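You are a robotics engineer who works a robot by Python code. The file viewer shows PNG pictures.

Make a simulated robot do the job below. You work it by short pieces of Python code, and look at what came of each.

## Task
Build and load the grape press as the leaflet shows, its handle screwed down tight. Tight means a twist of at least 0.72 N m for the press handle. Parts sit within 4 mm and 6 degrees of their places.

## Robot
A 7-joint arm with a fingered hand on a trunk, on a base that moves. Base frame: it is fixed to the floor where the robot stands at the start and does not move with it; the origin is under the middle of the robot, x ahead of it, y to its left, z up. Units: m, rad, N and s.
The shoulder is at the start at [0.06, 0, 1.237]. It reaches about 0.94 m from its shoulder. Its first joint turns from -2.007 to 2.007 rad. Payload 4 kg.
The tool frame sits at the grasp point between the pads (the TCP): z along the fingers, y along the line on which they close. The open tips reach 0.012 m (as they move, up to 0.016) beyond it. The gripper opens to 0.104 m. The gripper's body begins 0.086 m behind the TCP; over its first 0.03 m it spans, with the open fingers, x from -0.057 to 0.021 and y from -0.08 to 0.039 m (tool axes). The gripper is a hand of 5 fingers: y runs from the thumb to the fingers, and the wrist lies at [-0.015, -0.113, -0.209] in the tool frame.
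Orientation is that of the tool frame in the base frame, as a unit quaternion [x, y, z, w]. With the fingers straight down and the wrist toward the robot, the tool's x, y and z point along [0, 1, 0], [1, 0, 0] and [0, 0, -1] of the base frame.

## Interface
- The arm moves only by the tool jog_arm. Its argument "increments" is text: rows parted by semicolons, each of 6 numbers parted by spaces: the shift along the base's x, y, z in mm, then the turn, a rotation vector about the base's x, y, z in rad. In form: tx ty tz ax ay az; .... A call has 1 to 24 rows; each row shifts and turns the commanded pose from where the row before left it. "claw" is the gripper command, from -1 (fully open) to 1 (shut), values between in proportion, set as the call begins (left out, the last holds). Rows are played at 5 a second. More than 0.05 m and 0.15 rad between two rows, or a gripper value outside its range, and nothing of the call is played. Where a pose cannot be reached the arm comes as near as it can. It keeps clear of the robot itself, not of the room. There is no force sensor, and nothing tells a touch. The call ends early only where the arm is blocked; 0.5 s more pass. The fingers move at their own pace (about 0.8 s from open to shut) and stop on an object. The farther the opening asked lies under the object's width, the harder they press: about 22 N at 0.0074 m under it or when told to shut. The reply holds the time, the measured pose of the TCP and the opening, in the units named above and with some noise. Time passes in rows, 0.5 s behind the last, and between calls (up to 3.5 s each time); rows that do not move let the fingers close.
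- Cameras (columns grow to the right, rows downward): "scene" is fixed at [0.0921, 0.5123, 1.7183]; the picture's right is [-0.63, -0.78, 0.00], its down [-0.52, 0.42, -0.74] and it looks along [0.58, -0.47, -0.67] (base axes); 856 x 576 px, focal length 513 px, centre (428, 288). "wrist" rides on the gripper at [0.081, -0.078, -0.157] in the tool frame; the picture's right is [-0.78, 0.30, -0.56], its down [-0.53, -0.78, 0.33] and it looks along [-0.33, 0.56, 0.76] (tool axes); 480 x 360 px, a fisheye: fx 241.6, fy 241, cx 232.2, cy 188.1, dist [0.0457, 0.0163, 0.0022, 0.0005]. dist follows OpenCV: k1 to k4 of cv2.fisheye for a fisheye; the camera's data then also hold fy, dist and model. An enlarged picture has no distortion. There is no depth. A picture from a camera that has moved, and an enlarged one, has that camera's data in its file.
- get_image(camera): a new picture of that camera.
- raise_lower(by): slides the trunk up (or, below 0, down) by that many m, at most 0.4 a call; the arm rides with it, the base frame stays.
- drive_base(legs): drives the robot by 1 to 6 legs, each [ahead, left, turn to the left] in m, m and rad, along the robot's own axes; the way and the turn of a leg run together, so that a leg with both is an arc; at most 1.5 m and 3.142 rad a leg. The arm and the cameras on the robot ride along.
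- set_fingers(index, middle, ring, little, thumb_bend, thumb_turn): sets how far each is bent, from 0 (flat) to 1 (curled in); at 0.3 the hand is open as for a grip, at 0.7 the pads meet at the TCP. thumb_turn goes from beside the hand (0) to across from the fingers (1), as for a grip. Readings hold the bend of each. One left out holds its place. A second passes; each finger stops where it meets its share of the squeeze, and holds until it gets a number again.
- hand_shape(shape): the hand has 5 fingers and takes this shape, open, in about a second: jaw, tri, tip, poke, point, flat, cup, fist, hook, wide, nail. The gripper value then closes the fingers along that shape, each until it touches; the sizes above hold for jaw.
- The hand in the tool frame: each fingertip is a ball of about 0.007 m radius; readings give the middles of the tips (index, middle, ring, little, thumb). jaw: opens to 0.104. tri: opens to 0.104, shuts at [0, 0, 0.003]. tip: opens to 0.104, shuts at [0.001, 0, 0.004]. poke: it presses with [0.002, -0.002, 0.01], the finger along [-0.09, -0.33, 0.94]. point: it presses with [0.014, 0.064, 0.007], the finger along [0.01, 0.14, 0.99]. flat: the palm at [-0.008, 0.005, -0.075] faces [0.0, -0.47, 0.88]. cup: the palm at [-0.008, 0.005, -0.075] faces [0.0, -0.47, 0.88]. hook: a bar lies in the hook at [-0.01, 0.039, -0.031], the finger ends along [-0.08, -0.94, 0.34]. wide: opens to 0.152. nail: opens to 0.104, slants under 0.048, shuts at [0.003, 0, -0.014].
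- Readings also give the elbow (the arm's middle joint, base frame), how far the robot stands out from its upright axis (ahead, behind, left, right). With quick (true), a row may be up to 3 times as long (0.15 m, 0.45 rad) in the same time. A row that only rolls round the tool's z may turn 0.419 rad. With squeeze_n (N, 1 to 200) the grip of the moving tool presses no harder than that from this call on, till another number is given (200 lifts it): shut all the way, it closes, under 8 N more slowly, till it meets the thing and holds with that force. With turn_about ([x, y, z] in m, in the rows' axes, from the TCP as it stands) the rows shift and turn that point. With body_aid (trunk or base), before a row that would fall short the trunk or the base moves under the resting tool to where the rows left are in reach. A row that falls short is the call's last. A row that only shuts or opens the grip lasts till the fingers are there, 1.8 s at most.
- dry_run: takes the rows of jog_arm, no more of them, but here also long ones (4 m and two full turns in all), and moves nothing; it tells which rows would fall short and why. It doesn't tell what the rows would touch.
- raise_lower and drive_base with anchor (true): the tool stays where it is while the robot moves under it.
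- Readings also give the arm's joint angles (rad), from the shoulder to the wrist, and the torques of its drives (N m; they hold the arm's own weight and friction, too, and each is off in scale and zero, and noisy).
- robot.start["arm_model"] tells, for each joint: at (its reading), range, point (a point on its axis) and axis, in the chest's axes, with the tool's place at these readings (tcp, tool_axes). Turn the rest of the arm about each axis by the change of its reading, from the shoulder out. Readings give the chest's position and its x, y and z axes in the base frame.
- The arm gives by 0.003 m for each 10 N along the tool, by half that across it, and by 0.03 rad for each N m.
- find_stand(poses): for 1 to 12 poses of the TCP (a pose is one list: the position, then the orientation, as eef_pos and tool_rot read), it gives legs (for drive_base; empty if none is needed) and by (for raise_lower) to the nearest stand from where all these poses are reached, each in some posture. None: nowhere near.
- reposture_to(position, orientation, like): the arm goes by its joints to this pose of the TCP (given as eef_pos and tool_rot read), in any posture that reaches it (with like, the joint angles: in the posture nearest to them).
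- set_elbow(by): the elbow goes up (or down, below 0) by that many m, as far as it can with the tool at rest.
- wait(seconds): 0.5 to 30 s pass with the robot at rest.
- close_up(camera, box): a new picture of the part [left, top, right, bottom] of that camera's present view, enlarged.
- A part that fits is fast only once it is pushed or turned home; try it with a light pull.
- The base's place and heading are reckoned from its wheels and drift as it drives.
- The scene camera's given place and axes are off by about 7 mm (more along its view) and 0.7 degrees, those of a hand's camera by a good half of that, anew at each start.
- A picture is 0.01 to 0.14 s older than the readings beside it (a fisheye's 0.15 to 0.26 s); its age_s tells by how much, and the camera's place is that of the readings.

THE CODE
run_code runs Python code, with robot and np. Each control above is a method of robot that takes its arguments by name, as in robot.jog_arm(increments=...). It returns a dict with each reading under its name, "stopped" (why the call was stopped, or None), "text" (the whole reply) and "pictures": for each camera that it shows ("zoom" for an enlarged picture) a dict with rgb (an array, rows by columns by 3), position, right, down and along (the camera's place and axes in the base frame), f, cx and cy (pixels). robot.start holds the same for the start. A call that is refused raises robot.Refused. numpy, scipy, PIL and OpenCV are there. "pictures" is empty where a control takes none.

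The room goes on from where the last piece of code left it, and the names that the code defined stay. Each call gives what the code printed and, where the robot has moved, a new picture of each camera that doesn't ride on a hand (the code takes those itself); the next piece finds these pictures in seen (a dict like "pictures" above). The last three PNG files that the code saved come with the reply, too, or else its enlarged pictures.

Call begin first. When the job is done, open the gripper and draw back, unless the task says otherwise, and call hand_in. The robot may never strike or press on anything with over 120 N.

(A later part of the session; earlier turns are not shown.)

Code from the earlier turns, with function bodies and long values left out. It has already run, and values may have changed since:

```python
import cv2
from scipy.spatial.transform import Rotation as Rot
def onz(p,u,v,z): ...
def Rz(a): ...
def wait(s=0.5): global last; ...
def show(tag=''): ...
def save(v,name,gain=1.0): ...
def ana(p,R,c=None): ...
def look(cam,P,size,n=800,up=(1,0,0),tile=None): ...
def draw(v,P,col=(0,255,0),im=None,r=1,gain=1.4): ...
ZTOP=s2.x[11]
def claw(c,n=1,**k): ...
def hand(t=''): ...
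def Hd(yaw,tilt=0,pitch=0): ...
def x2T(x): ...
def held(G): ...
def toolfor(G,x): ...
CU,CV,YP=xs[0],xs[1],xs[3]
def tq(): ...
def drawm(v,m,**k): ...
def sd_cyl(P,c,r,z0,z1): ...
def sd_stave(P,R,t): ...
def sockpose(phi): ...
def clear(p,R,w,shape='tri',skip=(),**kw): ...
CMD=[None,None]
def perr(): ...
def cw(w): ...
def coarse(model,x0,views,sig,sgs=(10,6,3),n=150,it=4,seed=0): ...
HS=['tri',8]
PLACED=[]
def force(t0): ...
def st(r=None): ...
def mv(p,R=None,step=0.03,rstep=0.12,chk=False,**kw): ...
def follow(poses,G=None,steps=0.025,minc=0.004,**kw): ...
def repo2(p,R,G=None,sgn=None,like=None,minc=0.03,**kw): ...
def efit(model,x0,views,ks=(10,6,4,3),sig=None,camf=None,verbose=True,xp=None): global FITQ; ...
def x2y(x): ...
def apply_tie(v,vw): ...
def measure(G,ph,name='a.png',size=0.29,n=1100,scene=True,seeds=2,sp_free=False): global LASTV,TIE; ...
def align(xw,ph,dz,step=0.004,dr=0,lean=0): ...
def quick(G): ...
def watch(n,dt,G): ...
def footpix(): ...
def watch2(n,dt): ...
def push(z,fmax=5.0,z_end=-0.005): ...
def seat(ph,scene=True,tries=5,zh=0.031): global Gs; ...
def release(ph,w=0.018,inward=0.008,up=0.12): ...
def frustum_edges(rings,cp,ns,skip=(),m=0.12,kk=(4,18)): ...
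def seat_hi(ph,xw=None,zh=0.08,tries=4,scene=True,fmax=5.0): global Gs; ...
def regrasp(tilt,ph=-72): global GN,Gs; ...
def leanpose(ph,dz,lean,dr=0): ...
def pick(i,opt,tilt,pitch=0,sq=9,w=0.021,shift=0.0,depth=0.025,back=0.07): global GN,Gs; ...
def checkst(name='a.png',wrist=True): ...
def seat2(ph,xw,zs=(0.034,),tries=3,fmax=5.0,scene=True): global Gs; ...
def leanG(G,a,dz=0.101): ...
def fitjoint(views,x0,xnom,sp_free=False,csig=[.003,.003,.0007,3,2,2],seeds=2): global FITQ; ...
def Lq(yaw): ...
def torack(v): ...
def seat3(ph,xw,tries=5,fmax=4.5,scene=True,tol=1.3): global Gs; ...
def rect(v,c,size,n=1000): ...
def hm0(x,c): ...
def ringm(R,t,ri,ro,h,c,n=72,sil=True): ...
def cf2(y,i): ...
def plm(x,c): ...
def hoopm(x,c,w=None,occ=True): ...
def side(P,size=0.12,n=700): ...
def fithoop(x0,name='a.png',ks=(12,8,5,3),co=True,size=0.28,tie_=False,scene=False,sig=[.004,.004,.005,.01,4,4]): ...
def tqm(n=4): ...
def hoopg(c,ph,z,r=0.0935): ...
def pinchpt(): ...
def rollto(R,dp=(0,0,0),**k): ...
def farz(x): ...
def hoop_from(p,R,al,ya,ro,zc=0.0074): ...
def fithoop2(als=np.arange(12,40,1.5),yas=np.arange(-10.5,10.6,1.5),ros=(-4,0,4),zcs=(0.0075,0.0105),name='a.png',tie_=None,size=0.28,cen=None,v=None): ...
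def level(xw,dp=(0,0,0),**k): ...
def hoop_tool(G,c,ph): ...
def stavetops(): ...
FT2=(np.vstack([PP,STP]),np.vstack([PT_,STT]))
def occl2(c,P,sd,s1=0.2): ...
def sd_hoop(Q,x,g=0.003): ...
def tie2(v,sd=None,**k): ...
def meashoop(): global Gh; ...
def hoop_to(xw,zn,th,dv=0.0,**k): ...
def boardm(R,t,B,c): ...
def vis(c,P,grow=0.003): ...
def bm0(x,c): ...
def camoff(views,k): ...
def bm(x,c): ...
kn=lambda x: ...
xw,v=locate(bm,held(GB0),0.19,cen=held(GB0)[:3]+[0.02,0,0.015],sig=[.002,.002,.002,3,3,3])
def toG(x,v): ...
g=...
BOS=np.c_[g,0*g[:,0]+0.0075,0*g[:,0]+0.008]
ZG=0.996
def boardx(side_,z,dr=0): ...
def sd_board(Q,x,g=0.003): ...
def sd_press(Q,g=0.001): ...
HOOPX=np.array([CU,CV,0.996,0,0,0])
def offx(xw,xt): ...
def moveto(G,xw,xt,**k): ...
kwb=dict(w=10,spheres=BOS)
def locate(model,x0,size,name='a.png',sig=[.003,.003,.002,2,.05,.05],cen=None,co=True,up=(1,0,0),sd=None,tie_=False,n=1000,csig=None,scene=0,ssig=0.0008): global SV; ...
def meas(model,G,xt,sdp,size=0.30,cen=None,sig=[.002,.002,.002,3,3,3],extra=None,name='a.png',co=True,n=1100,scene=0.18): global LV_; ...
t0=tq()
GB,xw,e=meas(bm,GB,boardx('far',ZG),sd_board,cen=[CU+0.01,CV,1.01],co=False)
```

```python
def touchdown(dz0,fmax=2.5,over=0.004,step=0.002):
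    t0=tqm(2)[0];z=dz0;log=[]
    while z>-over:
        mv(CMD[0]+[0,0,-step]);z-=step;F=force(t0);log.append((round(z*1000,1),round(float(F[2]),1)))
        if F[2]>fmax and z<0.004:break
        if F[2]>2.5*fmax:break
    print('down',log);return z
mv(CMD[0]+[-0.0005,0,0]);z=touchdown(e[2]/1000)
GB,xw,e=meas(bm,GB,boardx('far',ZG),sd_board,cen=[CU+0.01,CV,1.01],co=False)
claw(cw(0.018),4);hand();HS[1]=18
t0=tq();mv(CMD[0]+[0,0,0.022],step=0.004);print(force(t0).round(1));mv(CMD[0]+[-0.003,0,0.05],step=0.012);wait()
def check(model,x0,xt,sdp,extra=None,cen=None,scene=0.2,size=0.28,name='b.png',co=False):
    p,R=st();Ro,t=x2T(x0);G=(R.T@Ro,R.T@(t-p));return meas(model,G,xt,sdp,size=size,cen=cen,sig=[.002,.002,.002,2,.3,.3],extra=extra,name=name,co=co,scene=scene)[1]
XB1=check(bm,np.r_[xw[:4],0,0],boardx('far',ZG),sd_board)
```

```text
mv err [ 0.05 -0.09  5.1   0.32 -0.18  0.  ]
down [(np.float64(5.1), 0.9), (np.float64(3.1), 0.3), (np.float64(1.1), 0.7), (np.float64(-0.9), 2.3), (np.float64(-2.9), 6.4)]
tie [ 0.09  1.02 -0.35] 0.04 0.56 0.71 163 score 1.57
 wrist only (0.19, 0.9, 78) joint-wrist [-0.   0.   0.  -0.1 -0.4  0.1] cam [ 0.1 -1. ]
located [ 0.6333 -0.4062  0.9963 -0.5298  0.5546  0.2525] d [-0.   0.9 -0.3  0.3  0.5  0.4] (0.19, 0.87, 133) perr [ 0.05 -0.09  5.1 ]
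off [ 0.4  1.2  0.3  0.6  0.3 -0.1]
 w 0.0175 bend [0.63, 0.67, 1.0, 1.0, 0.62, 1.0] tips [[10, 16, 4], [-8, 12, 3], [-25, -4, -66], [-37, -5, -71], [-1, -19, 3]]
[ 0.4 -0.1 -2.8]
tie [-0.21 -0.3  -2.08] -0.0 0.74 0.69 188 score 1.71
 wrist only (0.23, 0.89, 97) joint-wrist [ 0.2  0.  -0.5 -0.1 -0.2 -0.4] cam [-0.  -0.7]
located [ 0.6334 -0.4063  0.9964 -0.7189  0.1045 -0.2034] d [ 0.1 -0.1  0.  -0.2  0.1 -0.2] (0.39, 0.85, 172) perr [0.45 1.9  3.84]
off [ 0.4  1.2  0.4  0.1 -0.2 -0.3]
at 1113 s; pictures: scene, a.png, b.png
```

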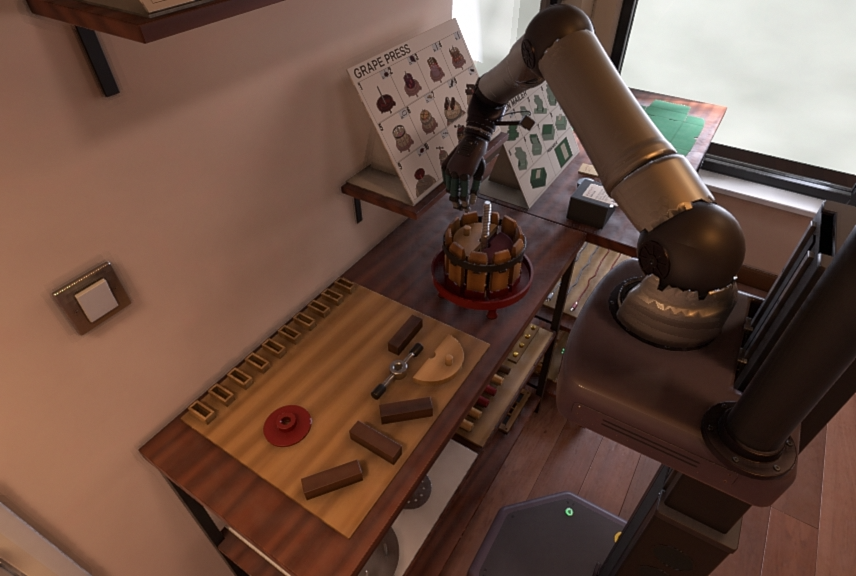

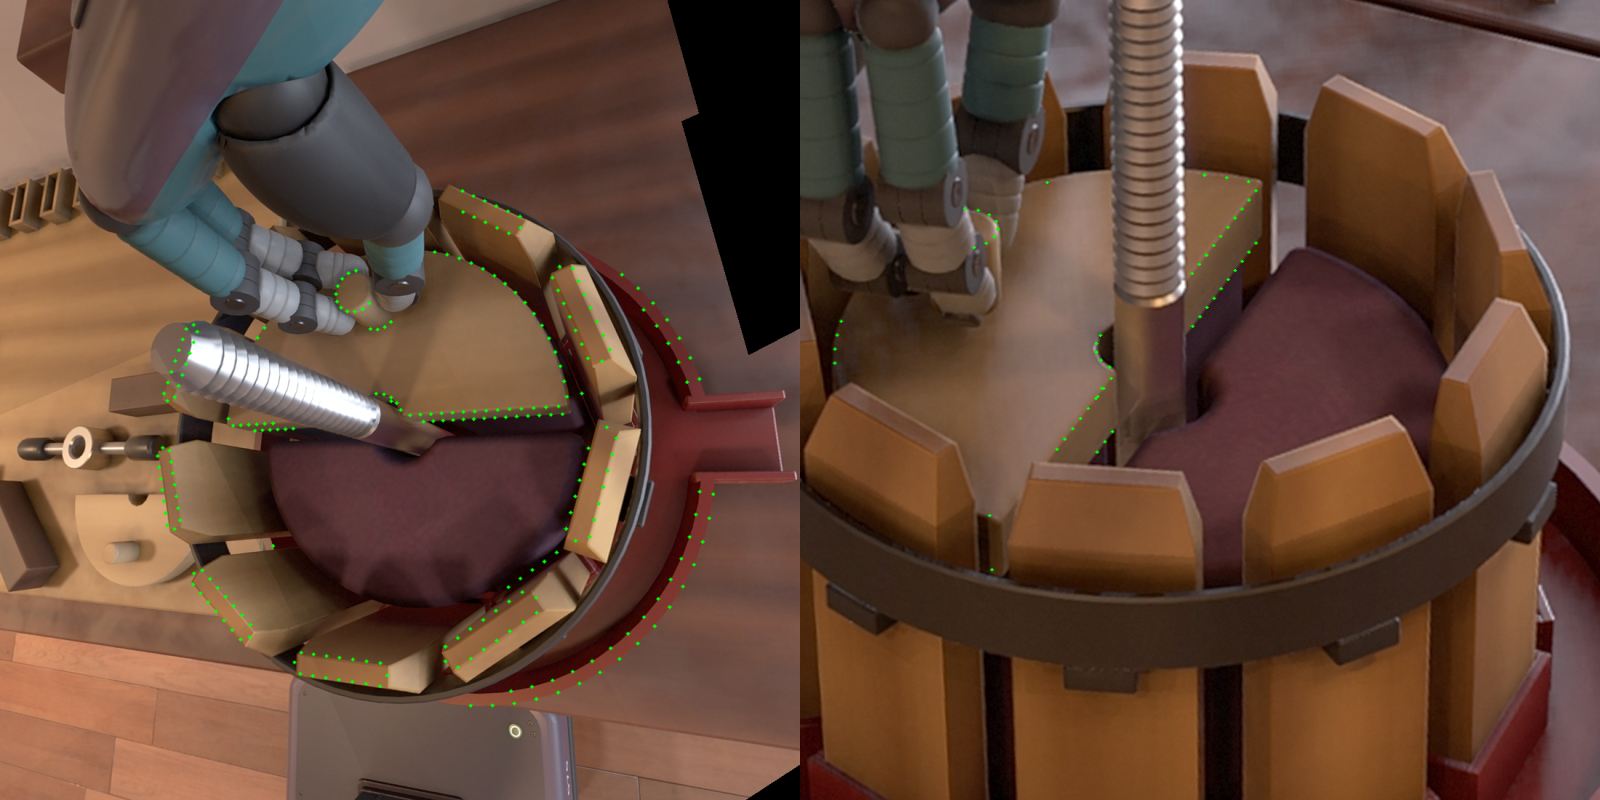

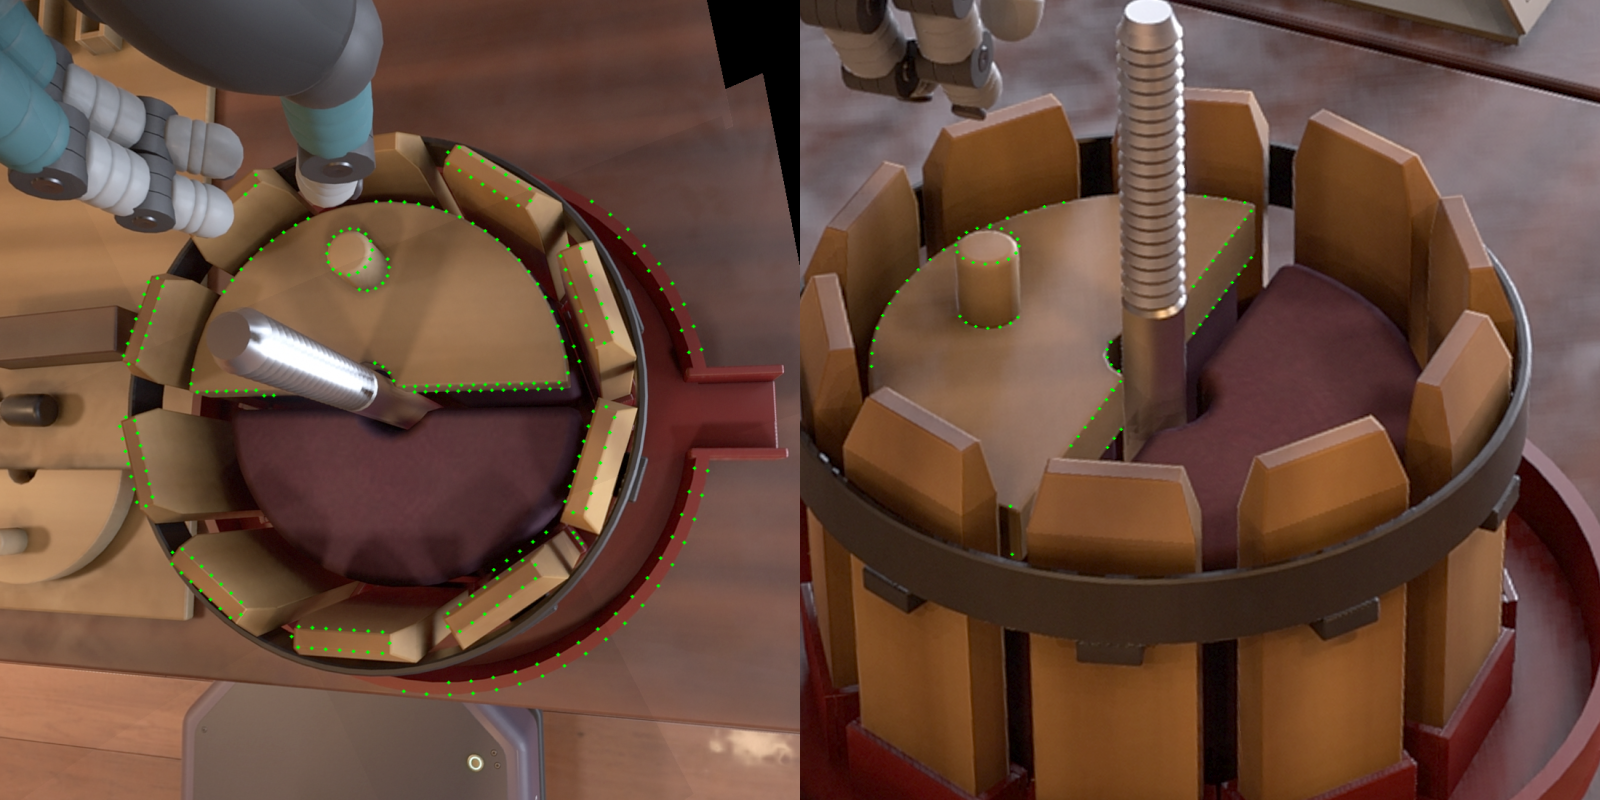

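```python
follow([(CMD[0]+[-0.003,0,0.06],CMD[1]),(np.array([0.64,-0.15,1.16]),Hd(70,0,0))],None,w=18)
for pp in([0.569,-0.143,0.9],[0.588,-0.4075,1.16],[0.588,-0.4075,1.025]):print([o[2] for o in ana(np.array(pp),Hd(-90)) if o[0]==0])
repo2([0.60,-0.143,1.06],Hd(-90.8),None,sgn=1,w=18);claw(cw(0.030),2);HS[1]=30
xB=np.array([0.613,-0.144,0.870,179.2,0,0])
follow([(kn(xB)+[0,0,0.045],Hd(-90.8))],None,w=30,steps=0.02);wait();show()
xB,v=locate(bm,xB,0.19,cen=xB[:3]+[-0.02,0,0.015])
```

```text
clear (0.0246, 'spindle', 'index', 0, np.float64(0.38))
mv err [ 1.08  1.94  5.25 -0.1   0.15  0.29]
[array([-0.2588,  1.2146,  0.    ,  1.9106,  1.8607, -0.6494, -0.024 ])]
[array([ 0.4877,  0.4973,  0.    ,  1.9799, -1.0947,  0.6443,  1.9964]), array([ 0.4877,  0.4973,  0.    ,  1.9799,  2.0469, -0.6443, -1.1452])]
[array([ 0.4874,  0.8649, -0.    ,  1.9372, -1.5598,  0.5633,  2.5565]), array([ 0.4874,  0.8649, -0.    ,  1.9372,  1.5818, -0.5633, -0.5851])]
repo clear (0.1378, 'leaflet', 'middle', 12, np.float64(0.8)) [-0.5514  0.784  -0.3687  2.0232 -0.6098  0.6585  2.3967]
repo p [ 0.6007 -0.1426  1.0617] w 0.0173 q [-0.585  0.791 -0.41   2.023 -0.559  0.648  2.351]
clear (0.061, 'table', 'index', 0, np.float64(1.0))
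 p [ 0.568  -0.1438  0.9408] w 0.0287 q [-0.646  1.164 -0.407  1.984 -0.562  0.38   2.578]
located [  0.6149  -0.1436   0.8722 179.473   -0.1233  -0.1041] d [ 1.9  0.4  2.2  0.3 -0.1 -0.1] (0.47, 0.87, 118) perr [ 0.02 -0.45  0.25]
at 1126 s; pictures: scene, a.png
```

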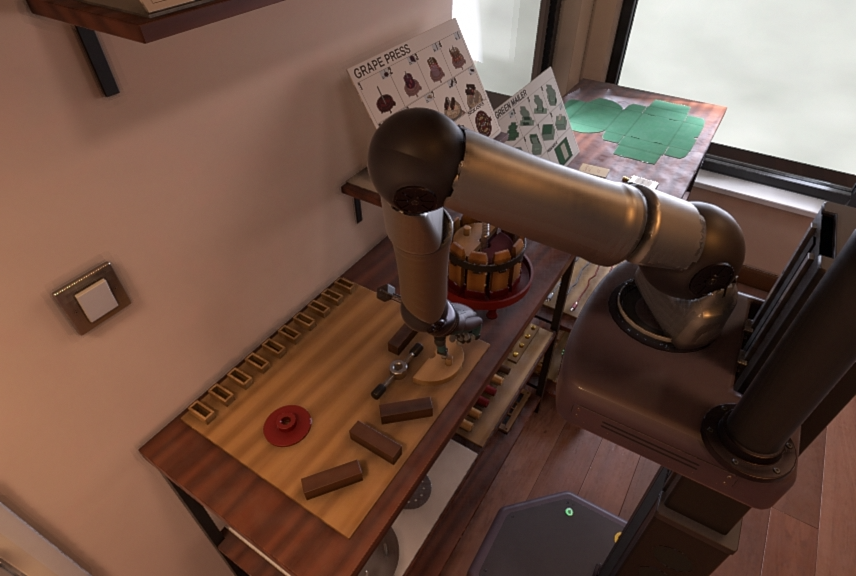

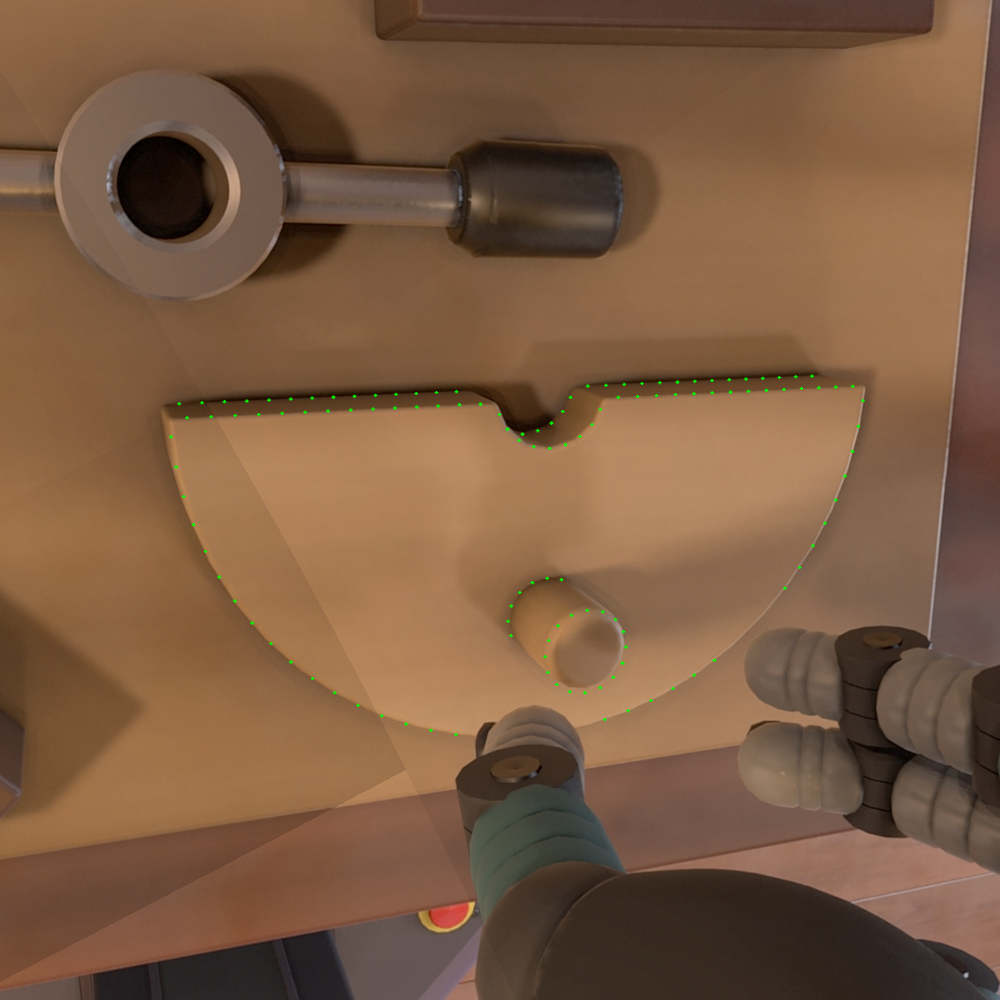

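```python
pg=kn(xB)+[0,0,0.003]-perr()[:3]/1000*0.7
t0=tq();mv(pg,Hd(xB[3]+90),step=0.006,chk=True);print(force(t0).round(1),perr());claw(1,4,squeeze_n=9);wait();hand();HS[1]=10
p,R=st();GB0=(R.T@x2T(xB)[0],R.T@(xB[:3]-p))
mv(CMD[0]+[0,0,0.015],step=0.004);mv(CMD[0]+[0,0,0.03],step=0.01);wait();hand()
xw,v=locate(bm,held(GB0),0.19,cen=held(GB0)[:3]+[-0.02,0,0.015],sig=[.002,.002,.002,4,3,3]);GB=toG(xw,v);assert FITQ[1]>0.7
follow([(CMD[0]+[0,0,0.08],CMD[1]),toolfor(GB,boardx('near',1.135,0.0)+[0,0.19,0,0,0,0]),toolfor(GB,boardx('near',1.135,0.005)),toolfor(GB,boardx('near',1.055,0.005))],GB,steps=[0.02,0.025,0.025,0.01],minc=0.002,**kwb);wait();show();hand()
ex1=lambda Q:sd_board(Q,XB1,0.001)
GB,xw,e=meas(bm,GB,boardx('near',ZG),sd_board,cen=[CU-0.01,CV,1.03],extra=ex1)
```

```text
[-0.1 -0.6 -0.9] [ 0.14 -0.33  0.59 -0.02  0.26  0.24]
 w 0.0078 bend [0.68, 0.69, 1.0, 1.0, 0.65, 1.0] tips [[9, 8, 3], [-10, 9, 4], [-24, -5, -64], [-37, -5, -71], [0, -13, 3]]
 w 0.0078 bend [0.68, 0.69, 1.0, 1.0, 0.65, 1.0] tips [[9, 8, 3], [-10, 9, 4], [-24, -5, -64], [-37, -5, -71], [0, -13, 3]]
located [  0.6143  -0.1434   0.9172 178.7671   0.3573  -0.0783] d [-0.8  0.3 -0.6 -0.6  0.4  0.1] (0.25, 0.93, 103) perr [ 0.4  -0.44  1.07]
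clear (0.0074, 'spindle', 'part', 3, np.float64(0.45))
 p [ 0.5831 -0.4072  1.0852] w 0.007 q [-0.037  0.81  -0.637  1.995 -0.703  0.241  1.866]
 w 0.007 bend [0.68, 0.69, 1.0, 1.0, 0.65, 1.0] tips [[9, 8, 3], [-10, 9, 4], [-25, -5, -66], [-37, -5, -71], [0, -14, 3]]
tie [ 1.86 -0.72 -0.96] 0.12 0.45 0.82 168 score 1.76
 wrist only (0.45, 0.88, 83) joint-wrist [-0.1 -0.1 -0.1 -0.1  0.2  0.3] cam [-0.6 -0.8]
located [  0.6286  -0.4069   1.0543 179.9673   0.9127   0.9985] d [ 1.5 -0.2 -1.7  0.2  0.9  1.1] (0.64, 0.77, 174) perr [-0.89  0.56  0.93]
off [-4.4  0.6 58.3  0.9  1.   0.4]
at 1142 s; pictures: scene, a.png
```

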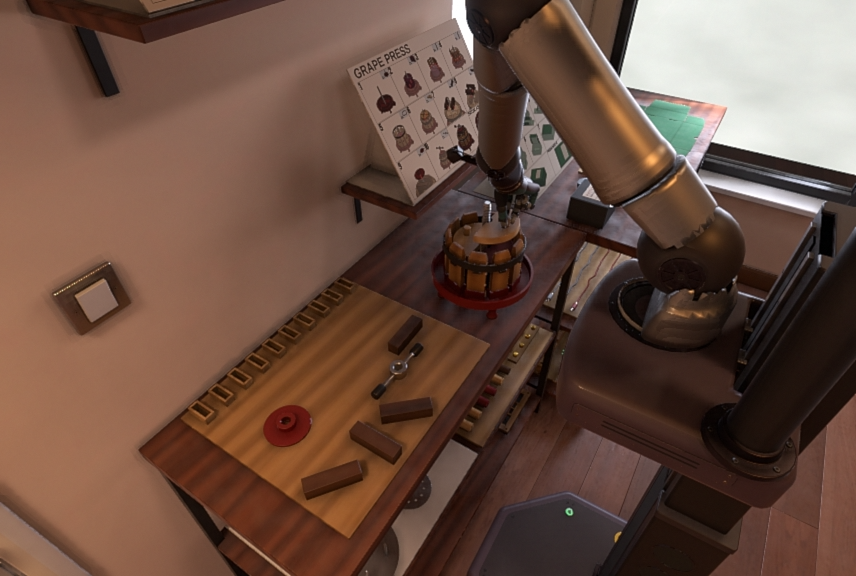

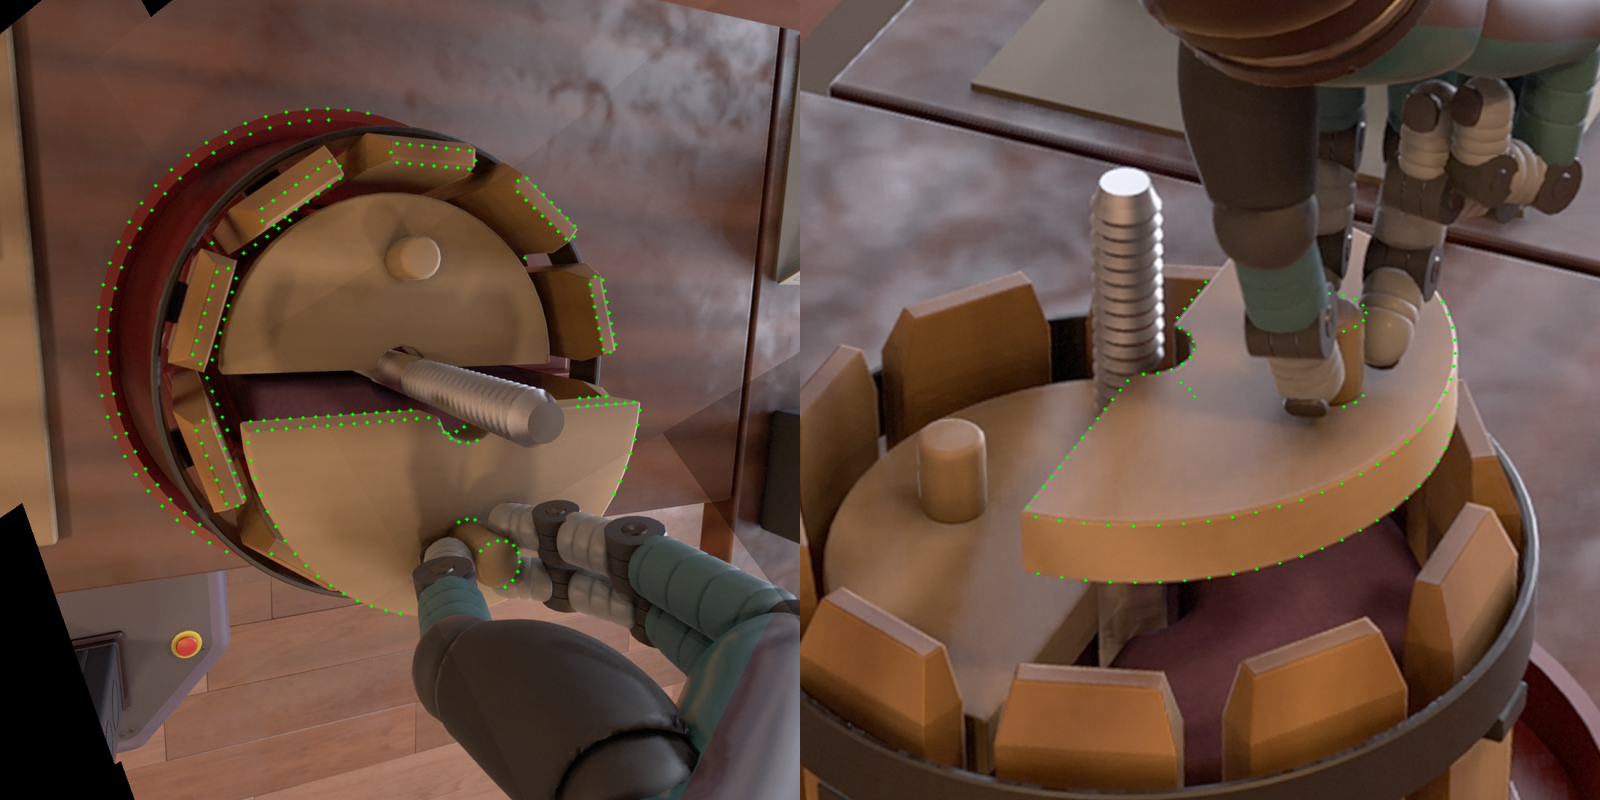

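```python
t0=tq();moveto(GB,xw,boardx('near',1.042,0.002),step=0.006);print(force(t0).round(1))
mv(CMD[0]+[0.0005,0,-0.022],step=0.005);F=force(t0);print(F.round(1));assert F[2]<4
mv(CMD[0]+[0,0,-0.016],step=0.004);print(force(t0).round(1));wait()
GB,xw,e=meas(bm,GB,boardx('near',ZG),sd_board,cen=[CU-0.01,CV,1.01],co=False,extra=ex1)
assert np.abs(e[:2]).max()<3.5 and FITQ[1]>0.6
moveto(GB,xw,boardx('near',ZG+0.005,0.0003));z=touchdown(0.005)
GB,xw,e=meas(bm,GB,boardx('near',ZG),sd_board,cen=[CU-0.01,CV,1.01],co=False,extra=ex1)
```

```text
[-0.5  1.5  1.5]
[ 0.5 -1.3 -1.4]
[ 0.5 -0.6 -1.7]
tie [ 0.96 -1.65 -1.56] 0.07 0.63 0.83 177 score 1.57
 wrist only (0.32, 0.88, 56) joint-wrist [-0.4 -1.4 -1.7 -0.  -0.   0.1] cam [-0.5 -0.2]
located [  0.6329  -0.4079   1.0039 179.3356   0.0111   0.301 ] d [ 0.8 -1.7 -2.   0.  -0.   0.4] (0.39, 0.86, 98) perr [1.58 1.24 1.77]
off [-0.1 -0.4  7.9  0.   0.3 -0.2]
down [(3.0, 0.4), (1.0, 1.7), (-1.0, 4.5)]
tie [ 0.96 -1.15 -1.45] 0.1 0.66 0.83 169 score 1.55
 wrist only (0.39, 0.79, 53) joint-wrist [-0.6 -1.9 -2.8  0.4 -1.1  0.5] cam [0.5 0.5]
located [  0.6319  -0.408    0.9965 179.7915  -0.9278   0.7527] d [ 0.9 -1.1 -1.7  0.5 -0.9  0.5] (0.65, 0.84, 85) perr [0.91 0.39 3.59]
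off [-1.1 -0.5  0.5 -0.9  0.8  0.2]
at 1149 s; pictures: scene, a.png
```

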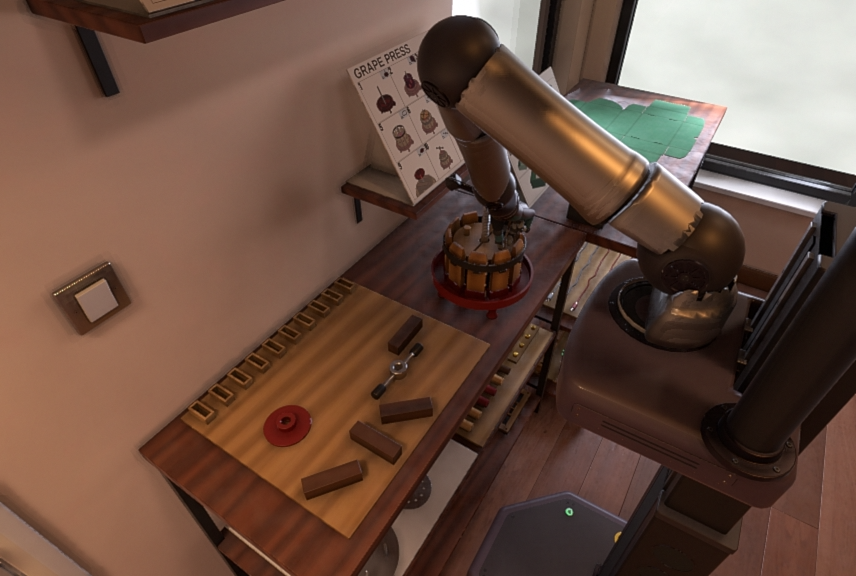

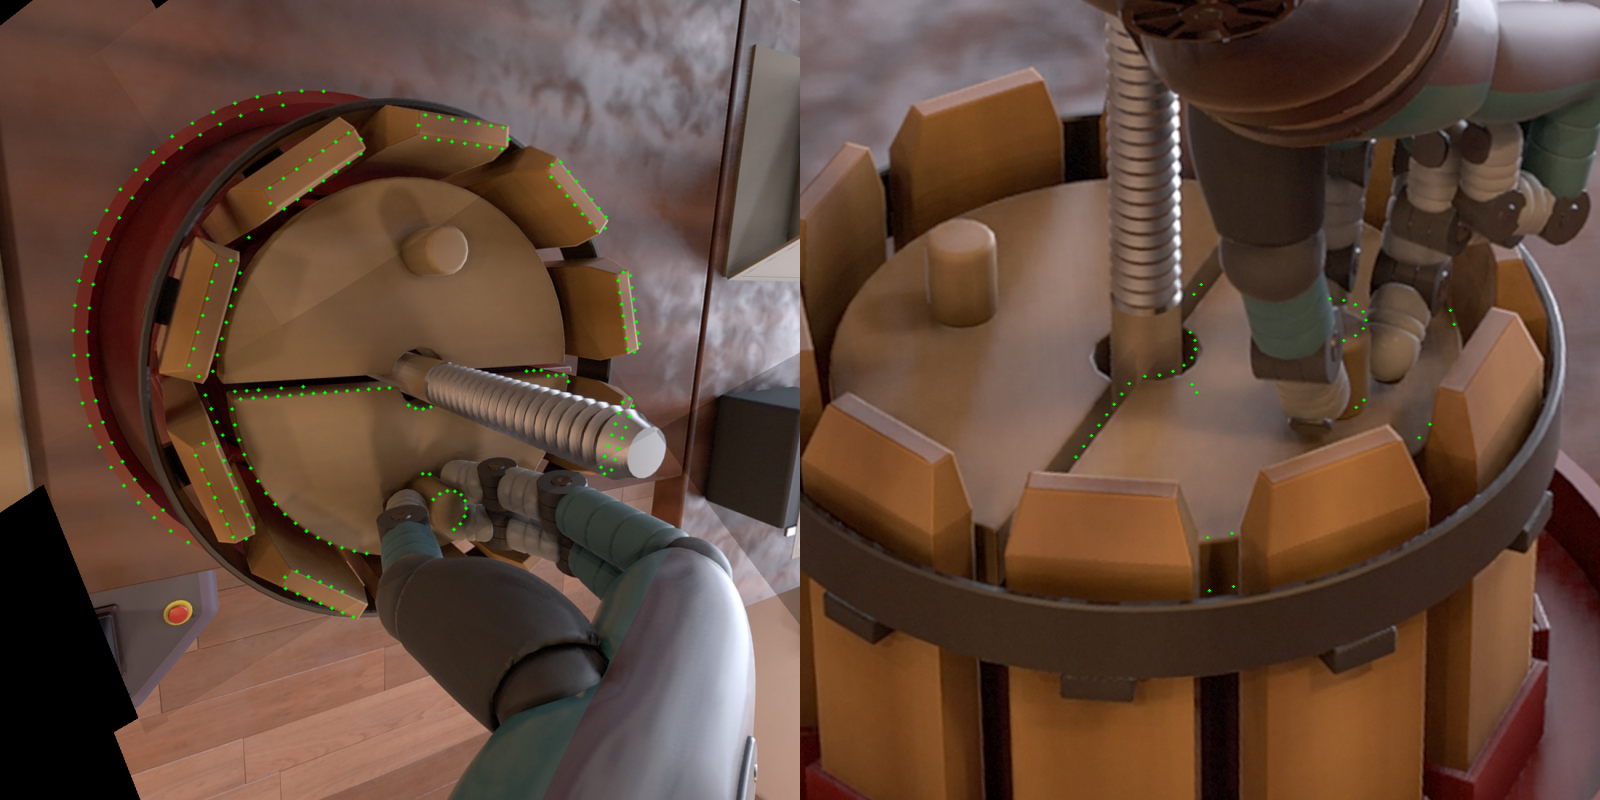

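```python
mv(CMD[0]+[0,0,0.001]);claw(cw(0.018),4);hand();HS[1]=18
t0=tq();mv(CMD[0]+[0,0,0.022],step=0.004);print(force(t0).round(1));mv(CMD[0]+[-0.003,0,0.07],step=0.012);wait()
XB2=check(bm,np.r_[xw[:4],0,0],boardx('near',ZG),sd_board,extra=None,co=True)
XB1=check(bm,XB1,boardx('far',ZG),sd_board,extra=None,name='c.png')
```

```text
w 0.0174 bend [0.63, 0.63, 0.95, 0.97, 0.63, 1.0] tips [[9, 16, 3], [-9, 17, 4], [-25, -6, -56], [-37, -8, -64], [0, -17, 3]]
[0.  0.3 0.6]
tie [ 1.26 -0.51 -1.45] 0.01 0.69 0.76 221 score 1.71
 wrist only (0.3, 0.87, 79) joint-wrist [-0.2 -0.2 -0.5 -0.1  0.   0. ] cam [-0.5 -0.6]
located [  0.6318  -0.4079   0.9969 179.0602  -0.1092  -0.459 ] d [-0.1  0.1  0.4 -0.7 -0.1 -0.5] (0.41, 0.84, 140) perr [0.74 0.28 1.59]
off [-1.2 -0.4  0.9 -0.1 -0.5 -0.5]
tie [ 1.26 -0.51 -1.45] 0.02 0.68 0.77 219 score 1.70
 wrist only (0.4, 0.84, 81) joint-wrist [-0.   0.1  0.2 -0.1  0.2 -0. ] cam [-0.4 -0.6]
located [ 0.6336 -0.4054  0.9966 -0.5671 -0.1815 -0.3312] d [ 0.2  0.9  0.2  0.2 -0.3 -0.1] (0.65, 0.79, 155) perr [0.74 0.28 1.59]
off [ 0.6  2.1  0.6 -0.2 -0.3 -0.1]
at 1156 s; pictures: scene, b.png, c.png
```

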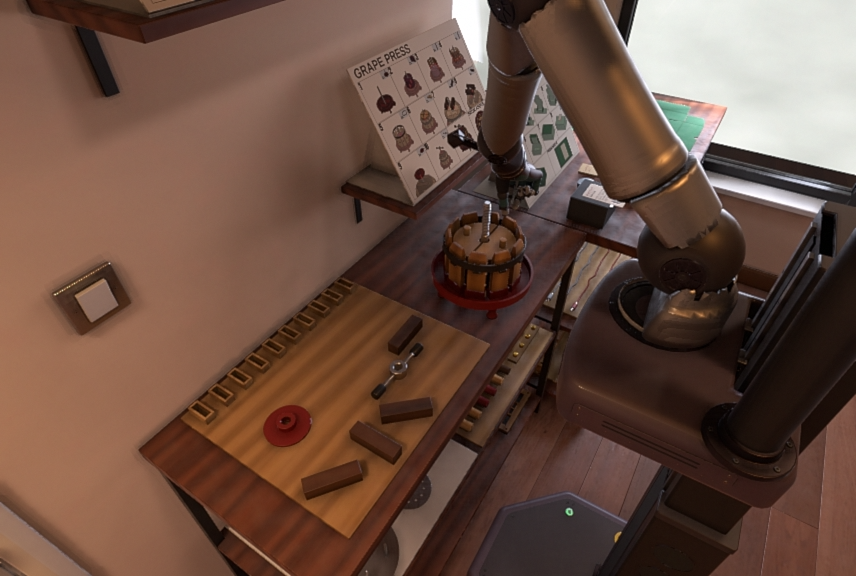

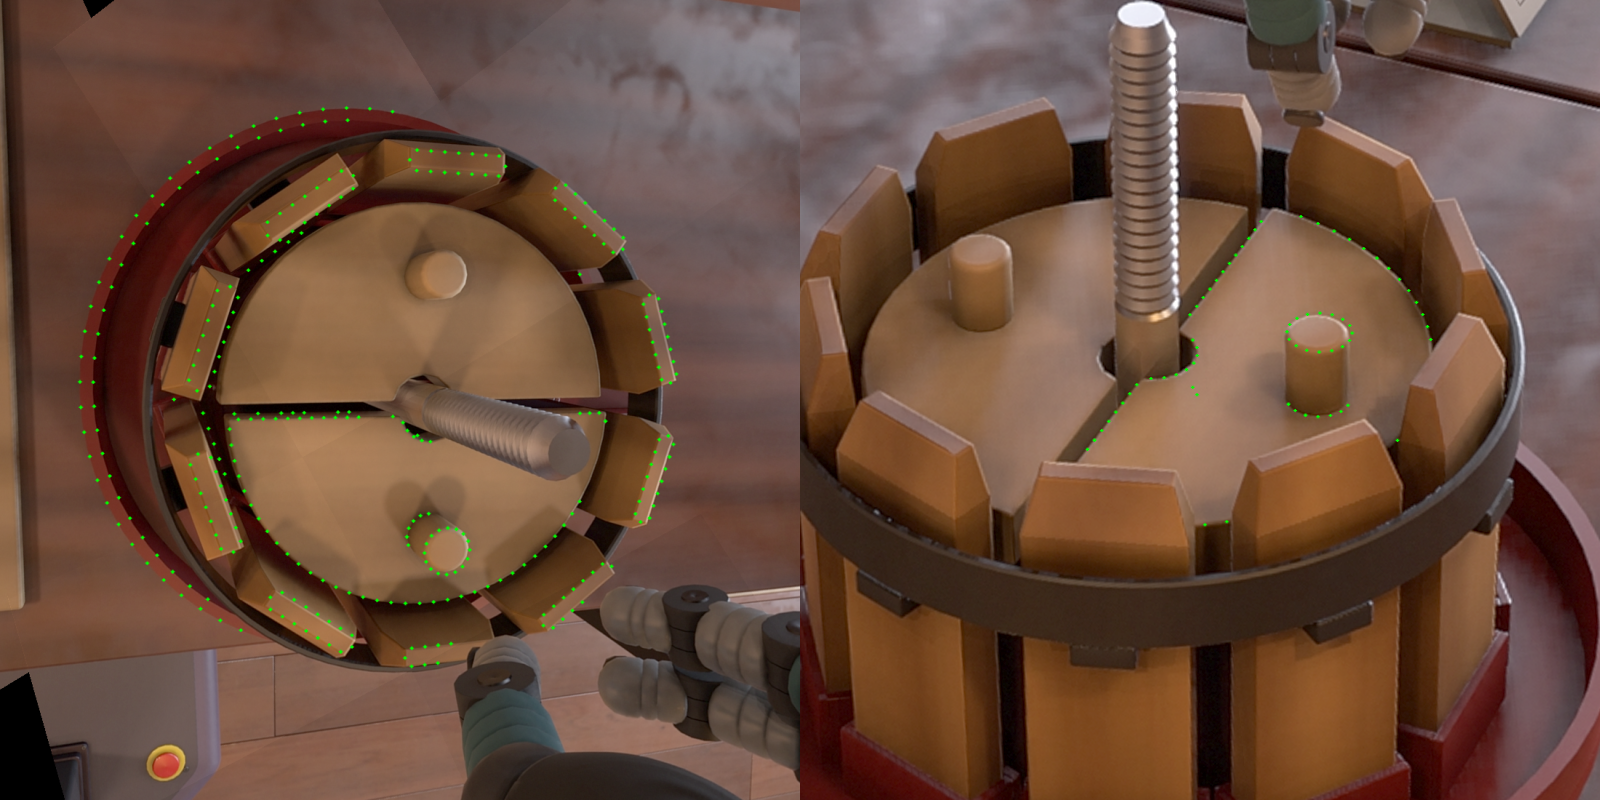

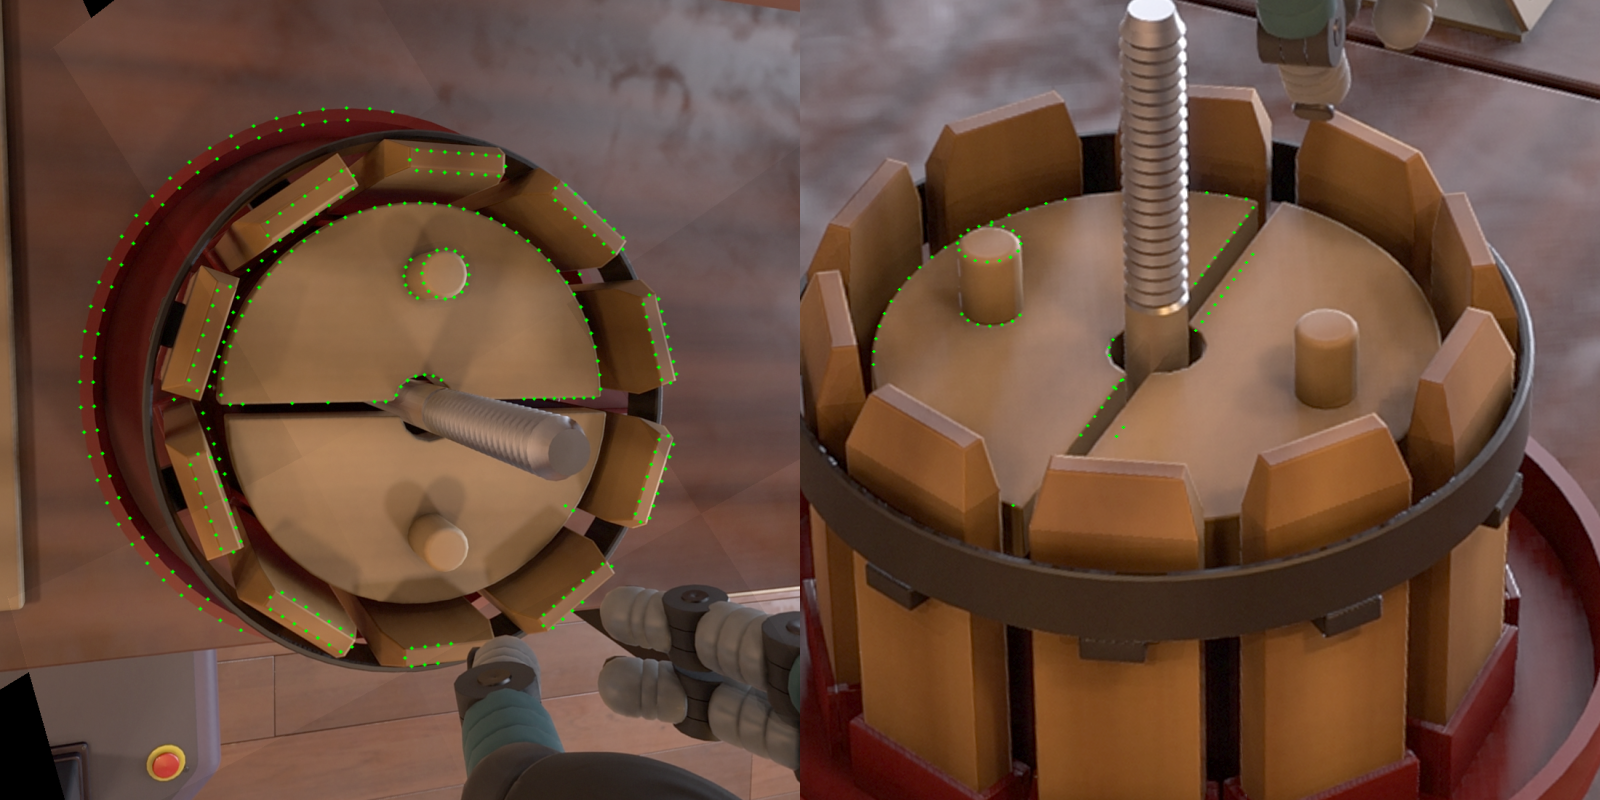

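```python
follow([(np.array([0.585,-0.40,1.17]),CMD[1]),(np.array([0.60,-0.1,1.14]),Hd(-60,0,0))],None,w=18)
repo2([0.66,0.03,1.06],Hd(20,0,15),None,sgn=-1,w=18);wait()
vm=look('wrist',[0.61,0.06,0.885],0.36,1300,up=(1,0,0));sm=side([0.62,0.03,0.885],0.42,1300)
save(np.hstack([cv2.resize(q['rgb'],(900,900),interpolation=cv2.INTER_AREA) for q in(vm,sm)]),'a.png',1.2)
```

```text
clear (0.029, 'spindle', 'index', 0, np.float64(0.0))
repo clear (0.1748, 'table', 'middle', 6, np.float64(1.0)) [ 0.2831  0.8749  0.7041  1.9208  1.6954 -0.4377 -2.0264]
repo p [0.66   0.0292 1.0613] w 0.0174 q [ 0.278  0.871  0.7    1.925  1.688 -0.438 -2.011]
at 1166 s; pictures: scene, a.png
```

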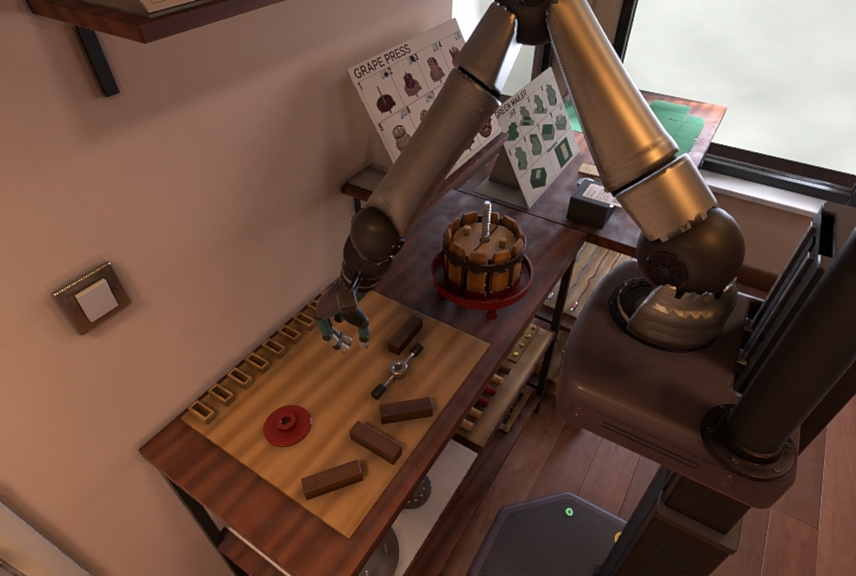

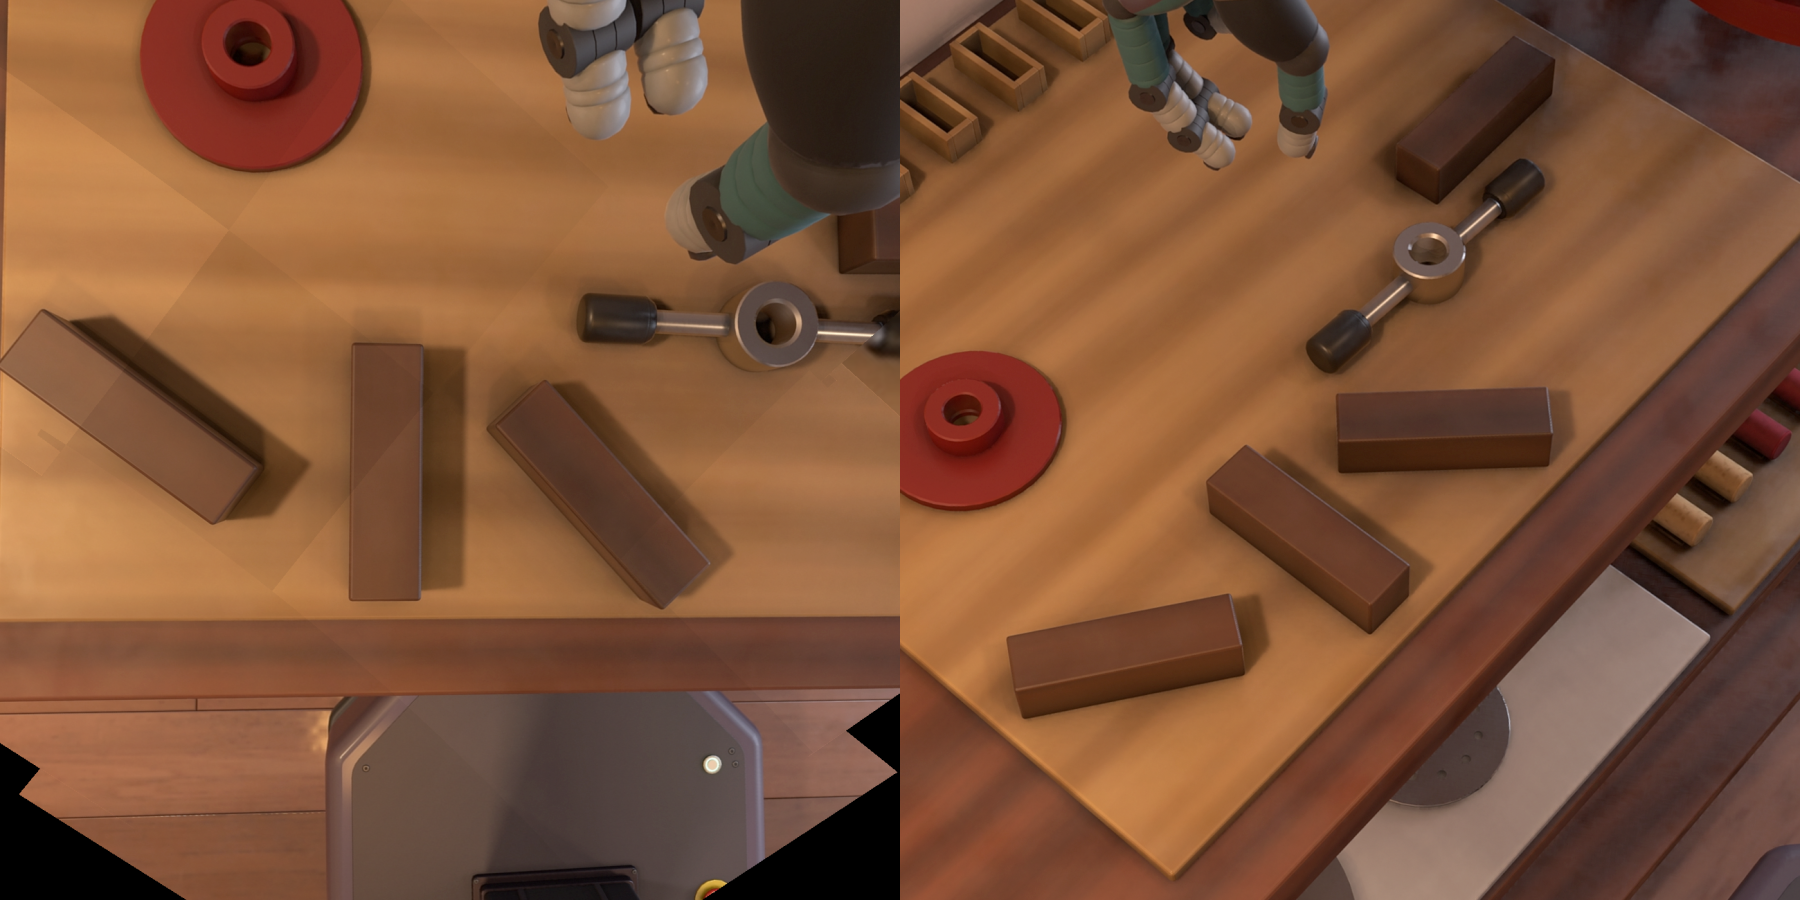

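```python
KD=np.array([0.100,0.028,0.028])
def boxm(R,t,D,c):
    o=R.T@(c['position']-t);h=np.array(D)/2;ce=np.array([0,0,h[2]]);P=[];T=[];W=[]
    fv=lambda ax,s:(s*(o-ce)[ax]-h[ax])/np.linalg.norm(o-ce)
    for ax in range(3):
        b,cc=[i for i in range(3) if i!=ax];n=16 if ax==0 else 6
        for sb in(-1,1):
            for sc in(-1,1):
                Q=np.tile(ce,(n,1));Q[:,ax]+=np.linspace(-h[ax]+0.003,h[ax]-0.003,n);Q[:,b]+=sb*h[b];Q[:,cc]+=sc*h[cc]
                f1,f2=fv(b,sb),fv(cc,sc);w=0. if max(f1,f2)<0 else (0. if (min(f1,f2)>0 and min(f1,f2)<0.08) else (0.6 if min(f1,f2)>0 else 1.))
                P.append(Q);T.append(np.tile(np.eye(3)[ax],(n,1)));W.append(np.full(n,w))
    return np.vstack(P)@R.T+t,np.vstack(T)@R.T,np.concatenate(W)
def km(x,c):
    P,T,w=boxm(*x2T(x),KD,c)
    if c.get('uh') is None:
        c['uh']=vis(c,P,0.002)
        if c.get('sd') is not None:c['uh']=c['uh']*occl2(c,P,c['sd'])
    return P,T,w*c['uh']
k=1300/900;tops=[[(1007,638),(1230,595),(1243,643),(1016,690)],[(1207,483),(1246,446),(1409,565),(1370,602)],[(1336,394),(1547,388),(1553,432),(1338,441)],[(1396,146),(1515,38),(1554,57),(1439,169)]]
XK=[]
for tp in tops:
    Q=np.array([onz(sm,(a-900)*k,b*k,0.897) for a,b in tp]);c=Q.mean(0);u_,s_,vt=np.linalg.svd(Q[:,:2]-c[:2]);XK.append(np.r_[c[:2],0.870,np.degrees(np.arctan2(vt[0,1],vt[0,0]))%180,0,0])
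print(np.array(XK))
def km0(y,c):
    o=[boxm(Rz(y[3*i+2]),np.array([y[3*i],y[3*i+1],y[12]]),y[13:16],c) for i in range(4)]
    P,T,w=[np.concatenate(a) for a in zip(*o)]
    if c.get('uh') is None:c['uh']=vis(c,P)
    return P,T,w*c['uh']
views=[vm,sm];cf=camoff(views,16)
y=efit(km0,np.r_[np.concatenate([x[[0,1,3]] for x in XK]),0.870,KD,0,0],views,ks=(14,9,5,3),camf=cf,sig=[.005,.005,3]*4+[.002,.002,.002,.002,.002,.002]);print(y)
XK=[np.r_[y[3*i],y[3*i+1],y[12],y[3*i+2],0,0] for i in range(4)]
save(np.hstack([cv2.resize(drawm(cf(y,i),km0(y,cf(y,i))),(900,900),interpolation=cv2.INTER_AREA) for i in(0,1)]),'a.png')
```

```text
[[ 0.6111  0.1823  0.87   53.1337  0.      0.    ]
 [ 0.5906  0.0856  0.87    0.0356  0.      0.    ]
 [ 0.5813 -0.0007  0.87   42.6055  0.      0.    ]
 [ 0.692  -0.1641  0.87   90.7214  0.      0.    ]]
fit med px, inl, n 0.41 0.91 500
[ 0.6109  0.1805 53.1333  0.5905  0.0836 -0.7225  0.5812 -0.0021 42.5751  0.6917 -0.165  91.0076  0.8748  0.0988  0.0274  0.0266  0.0014 -0.0033]
at 1166 s; pictures: a.png
```

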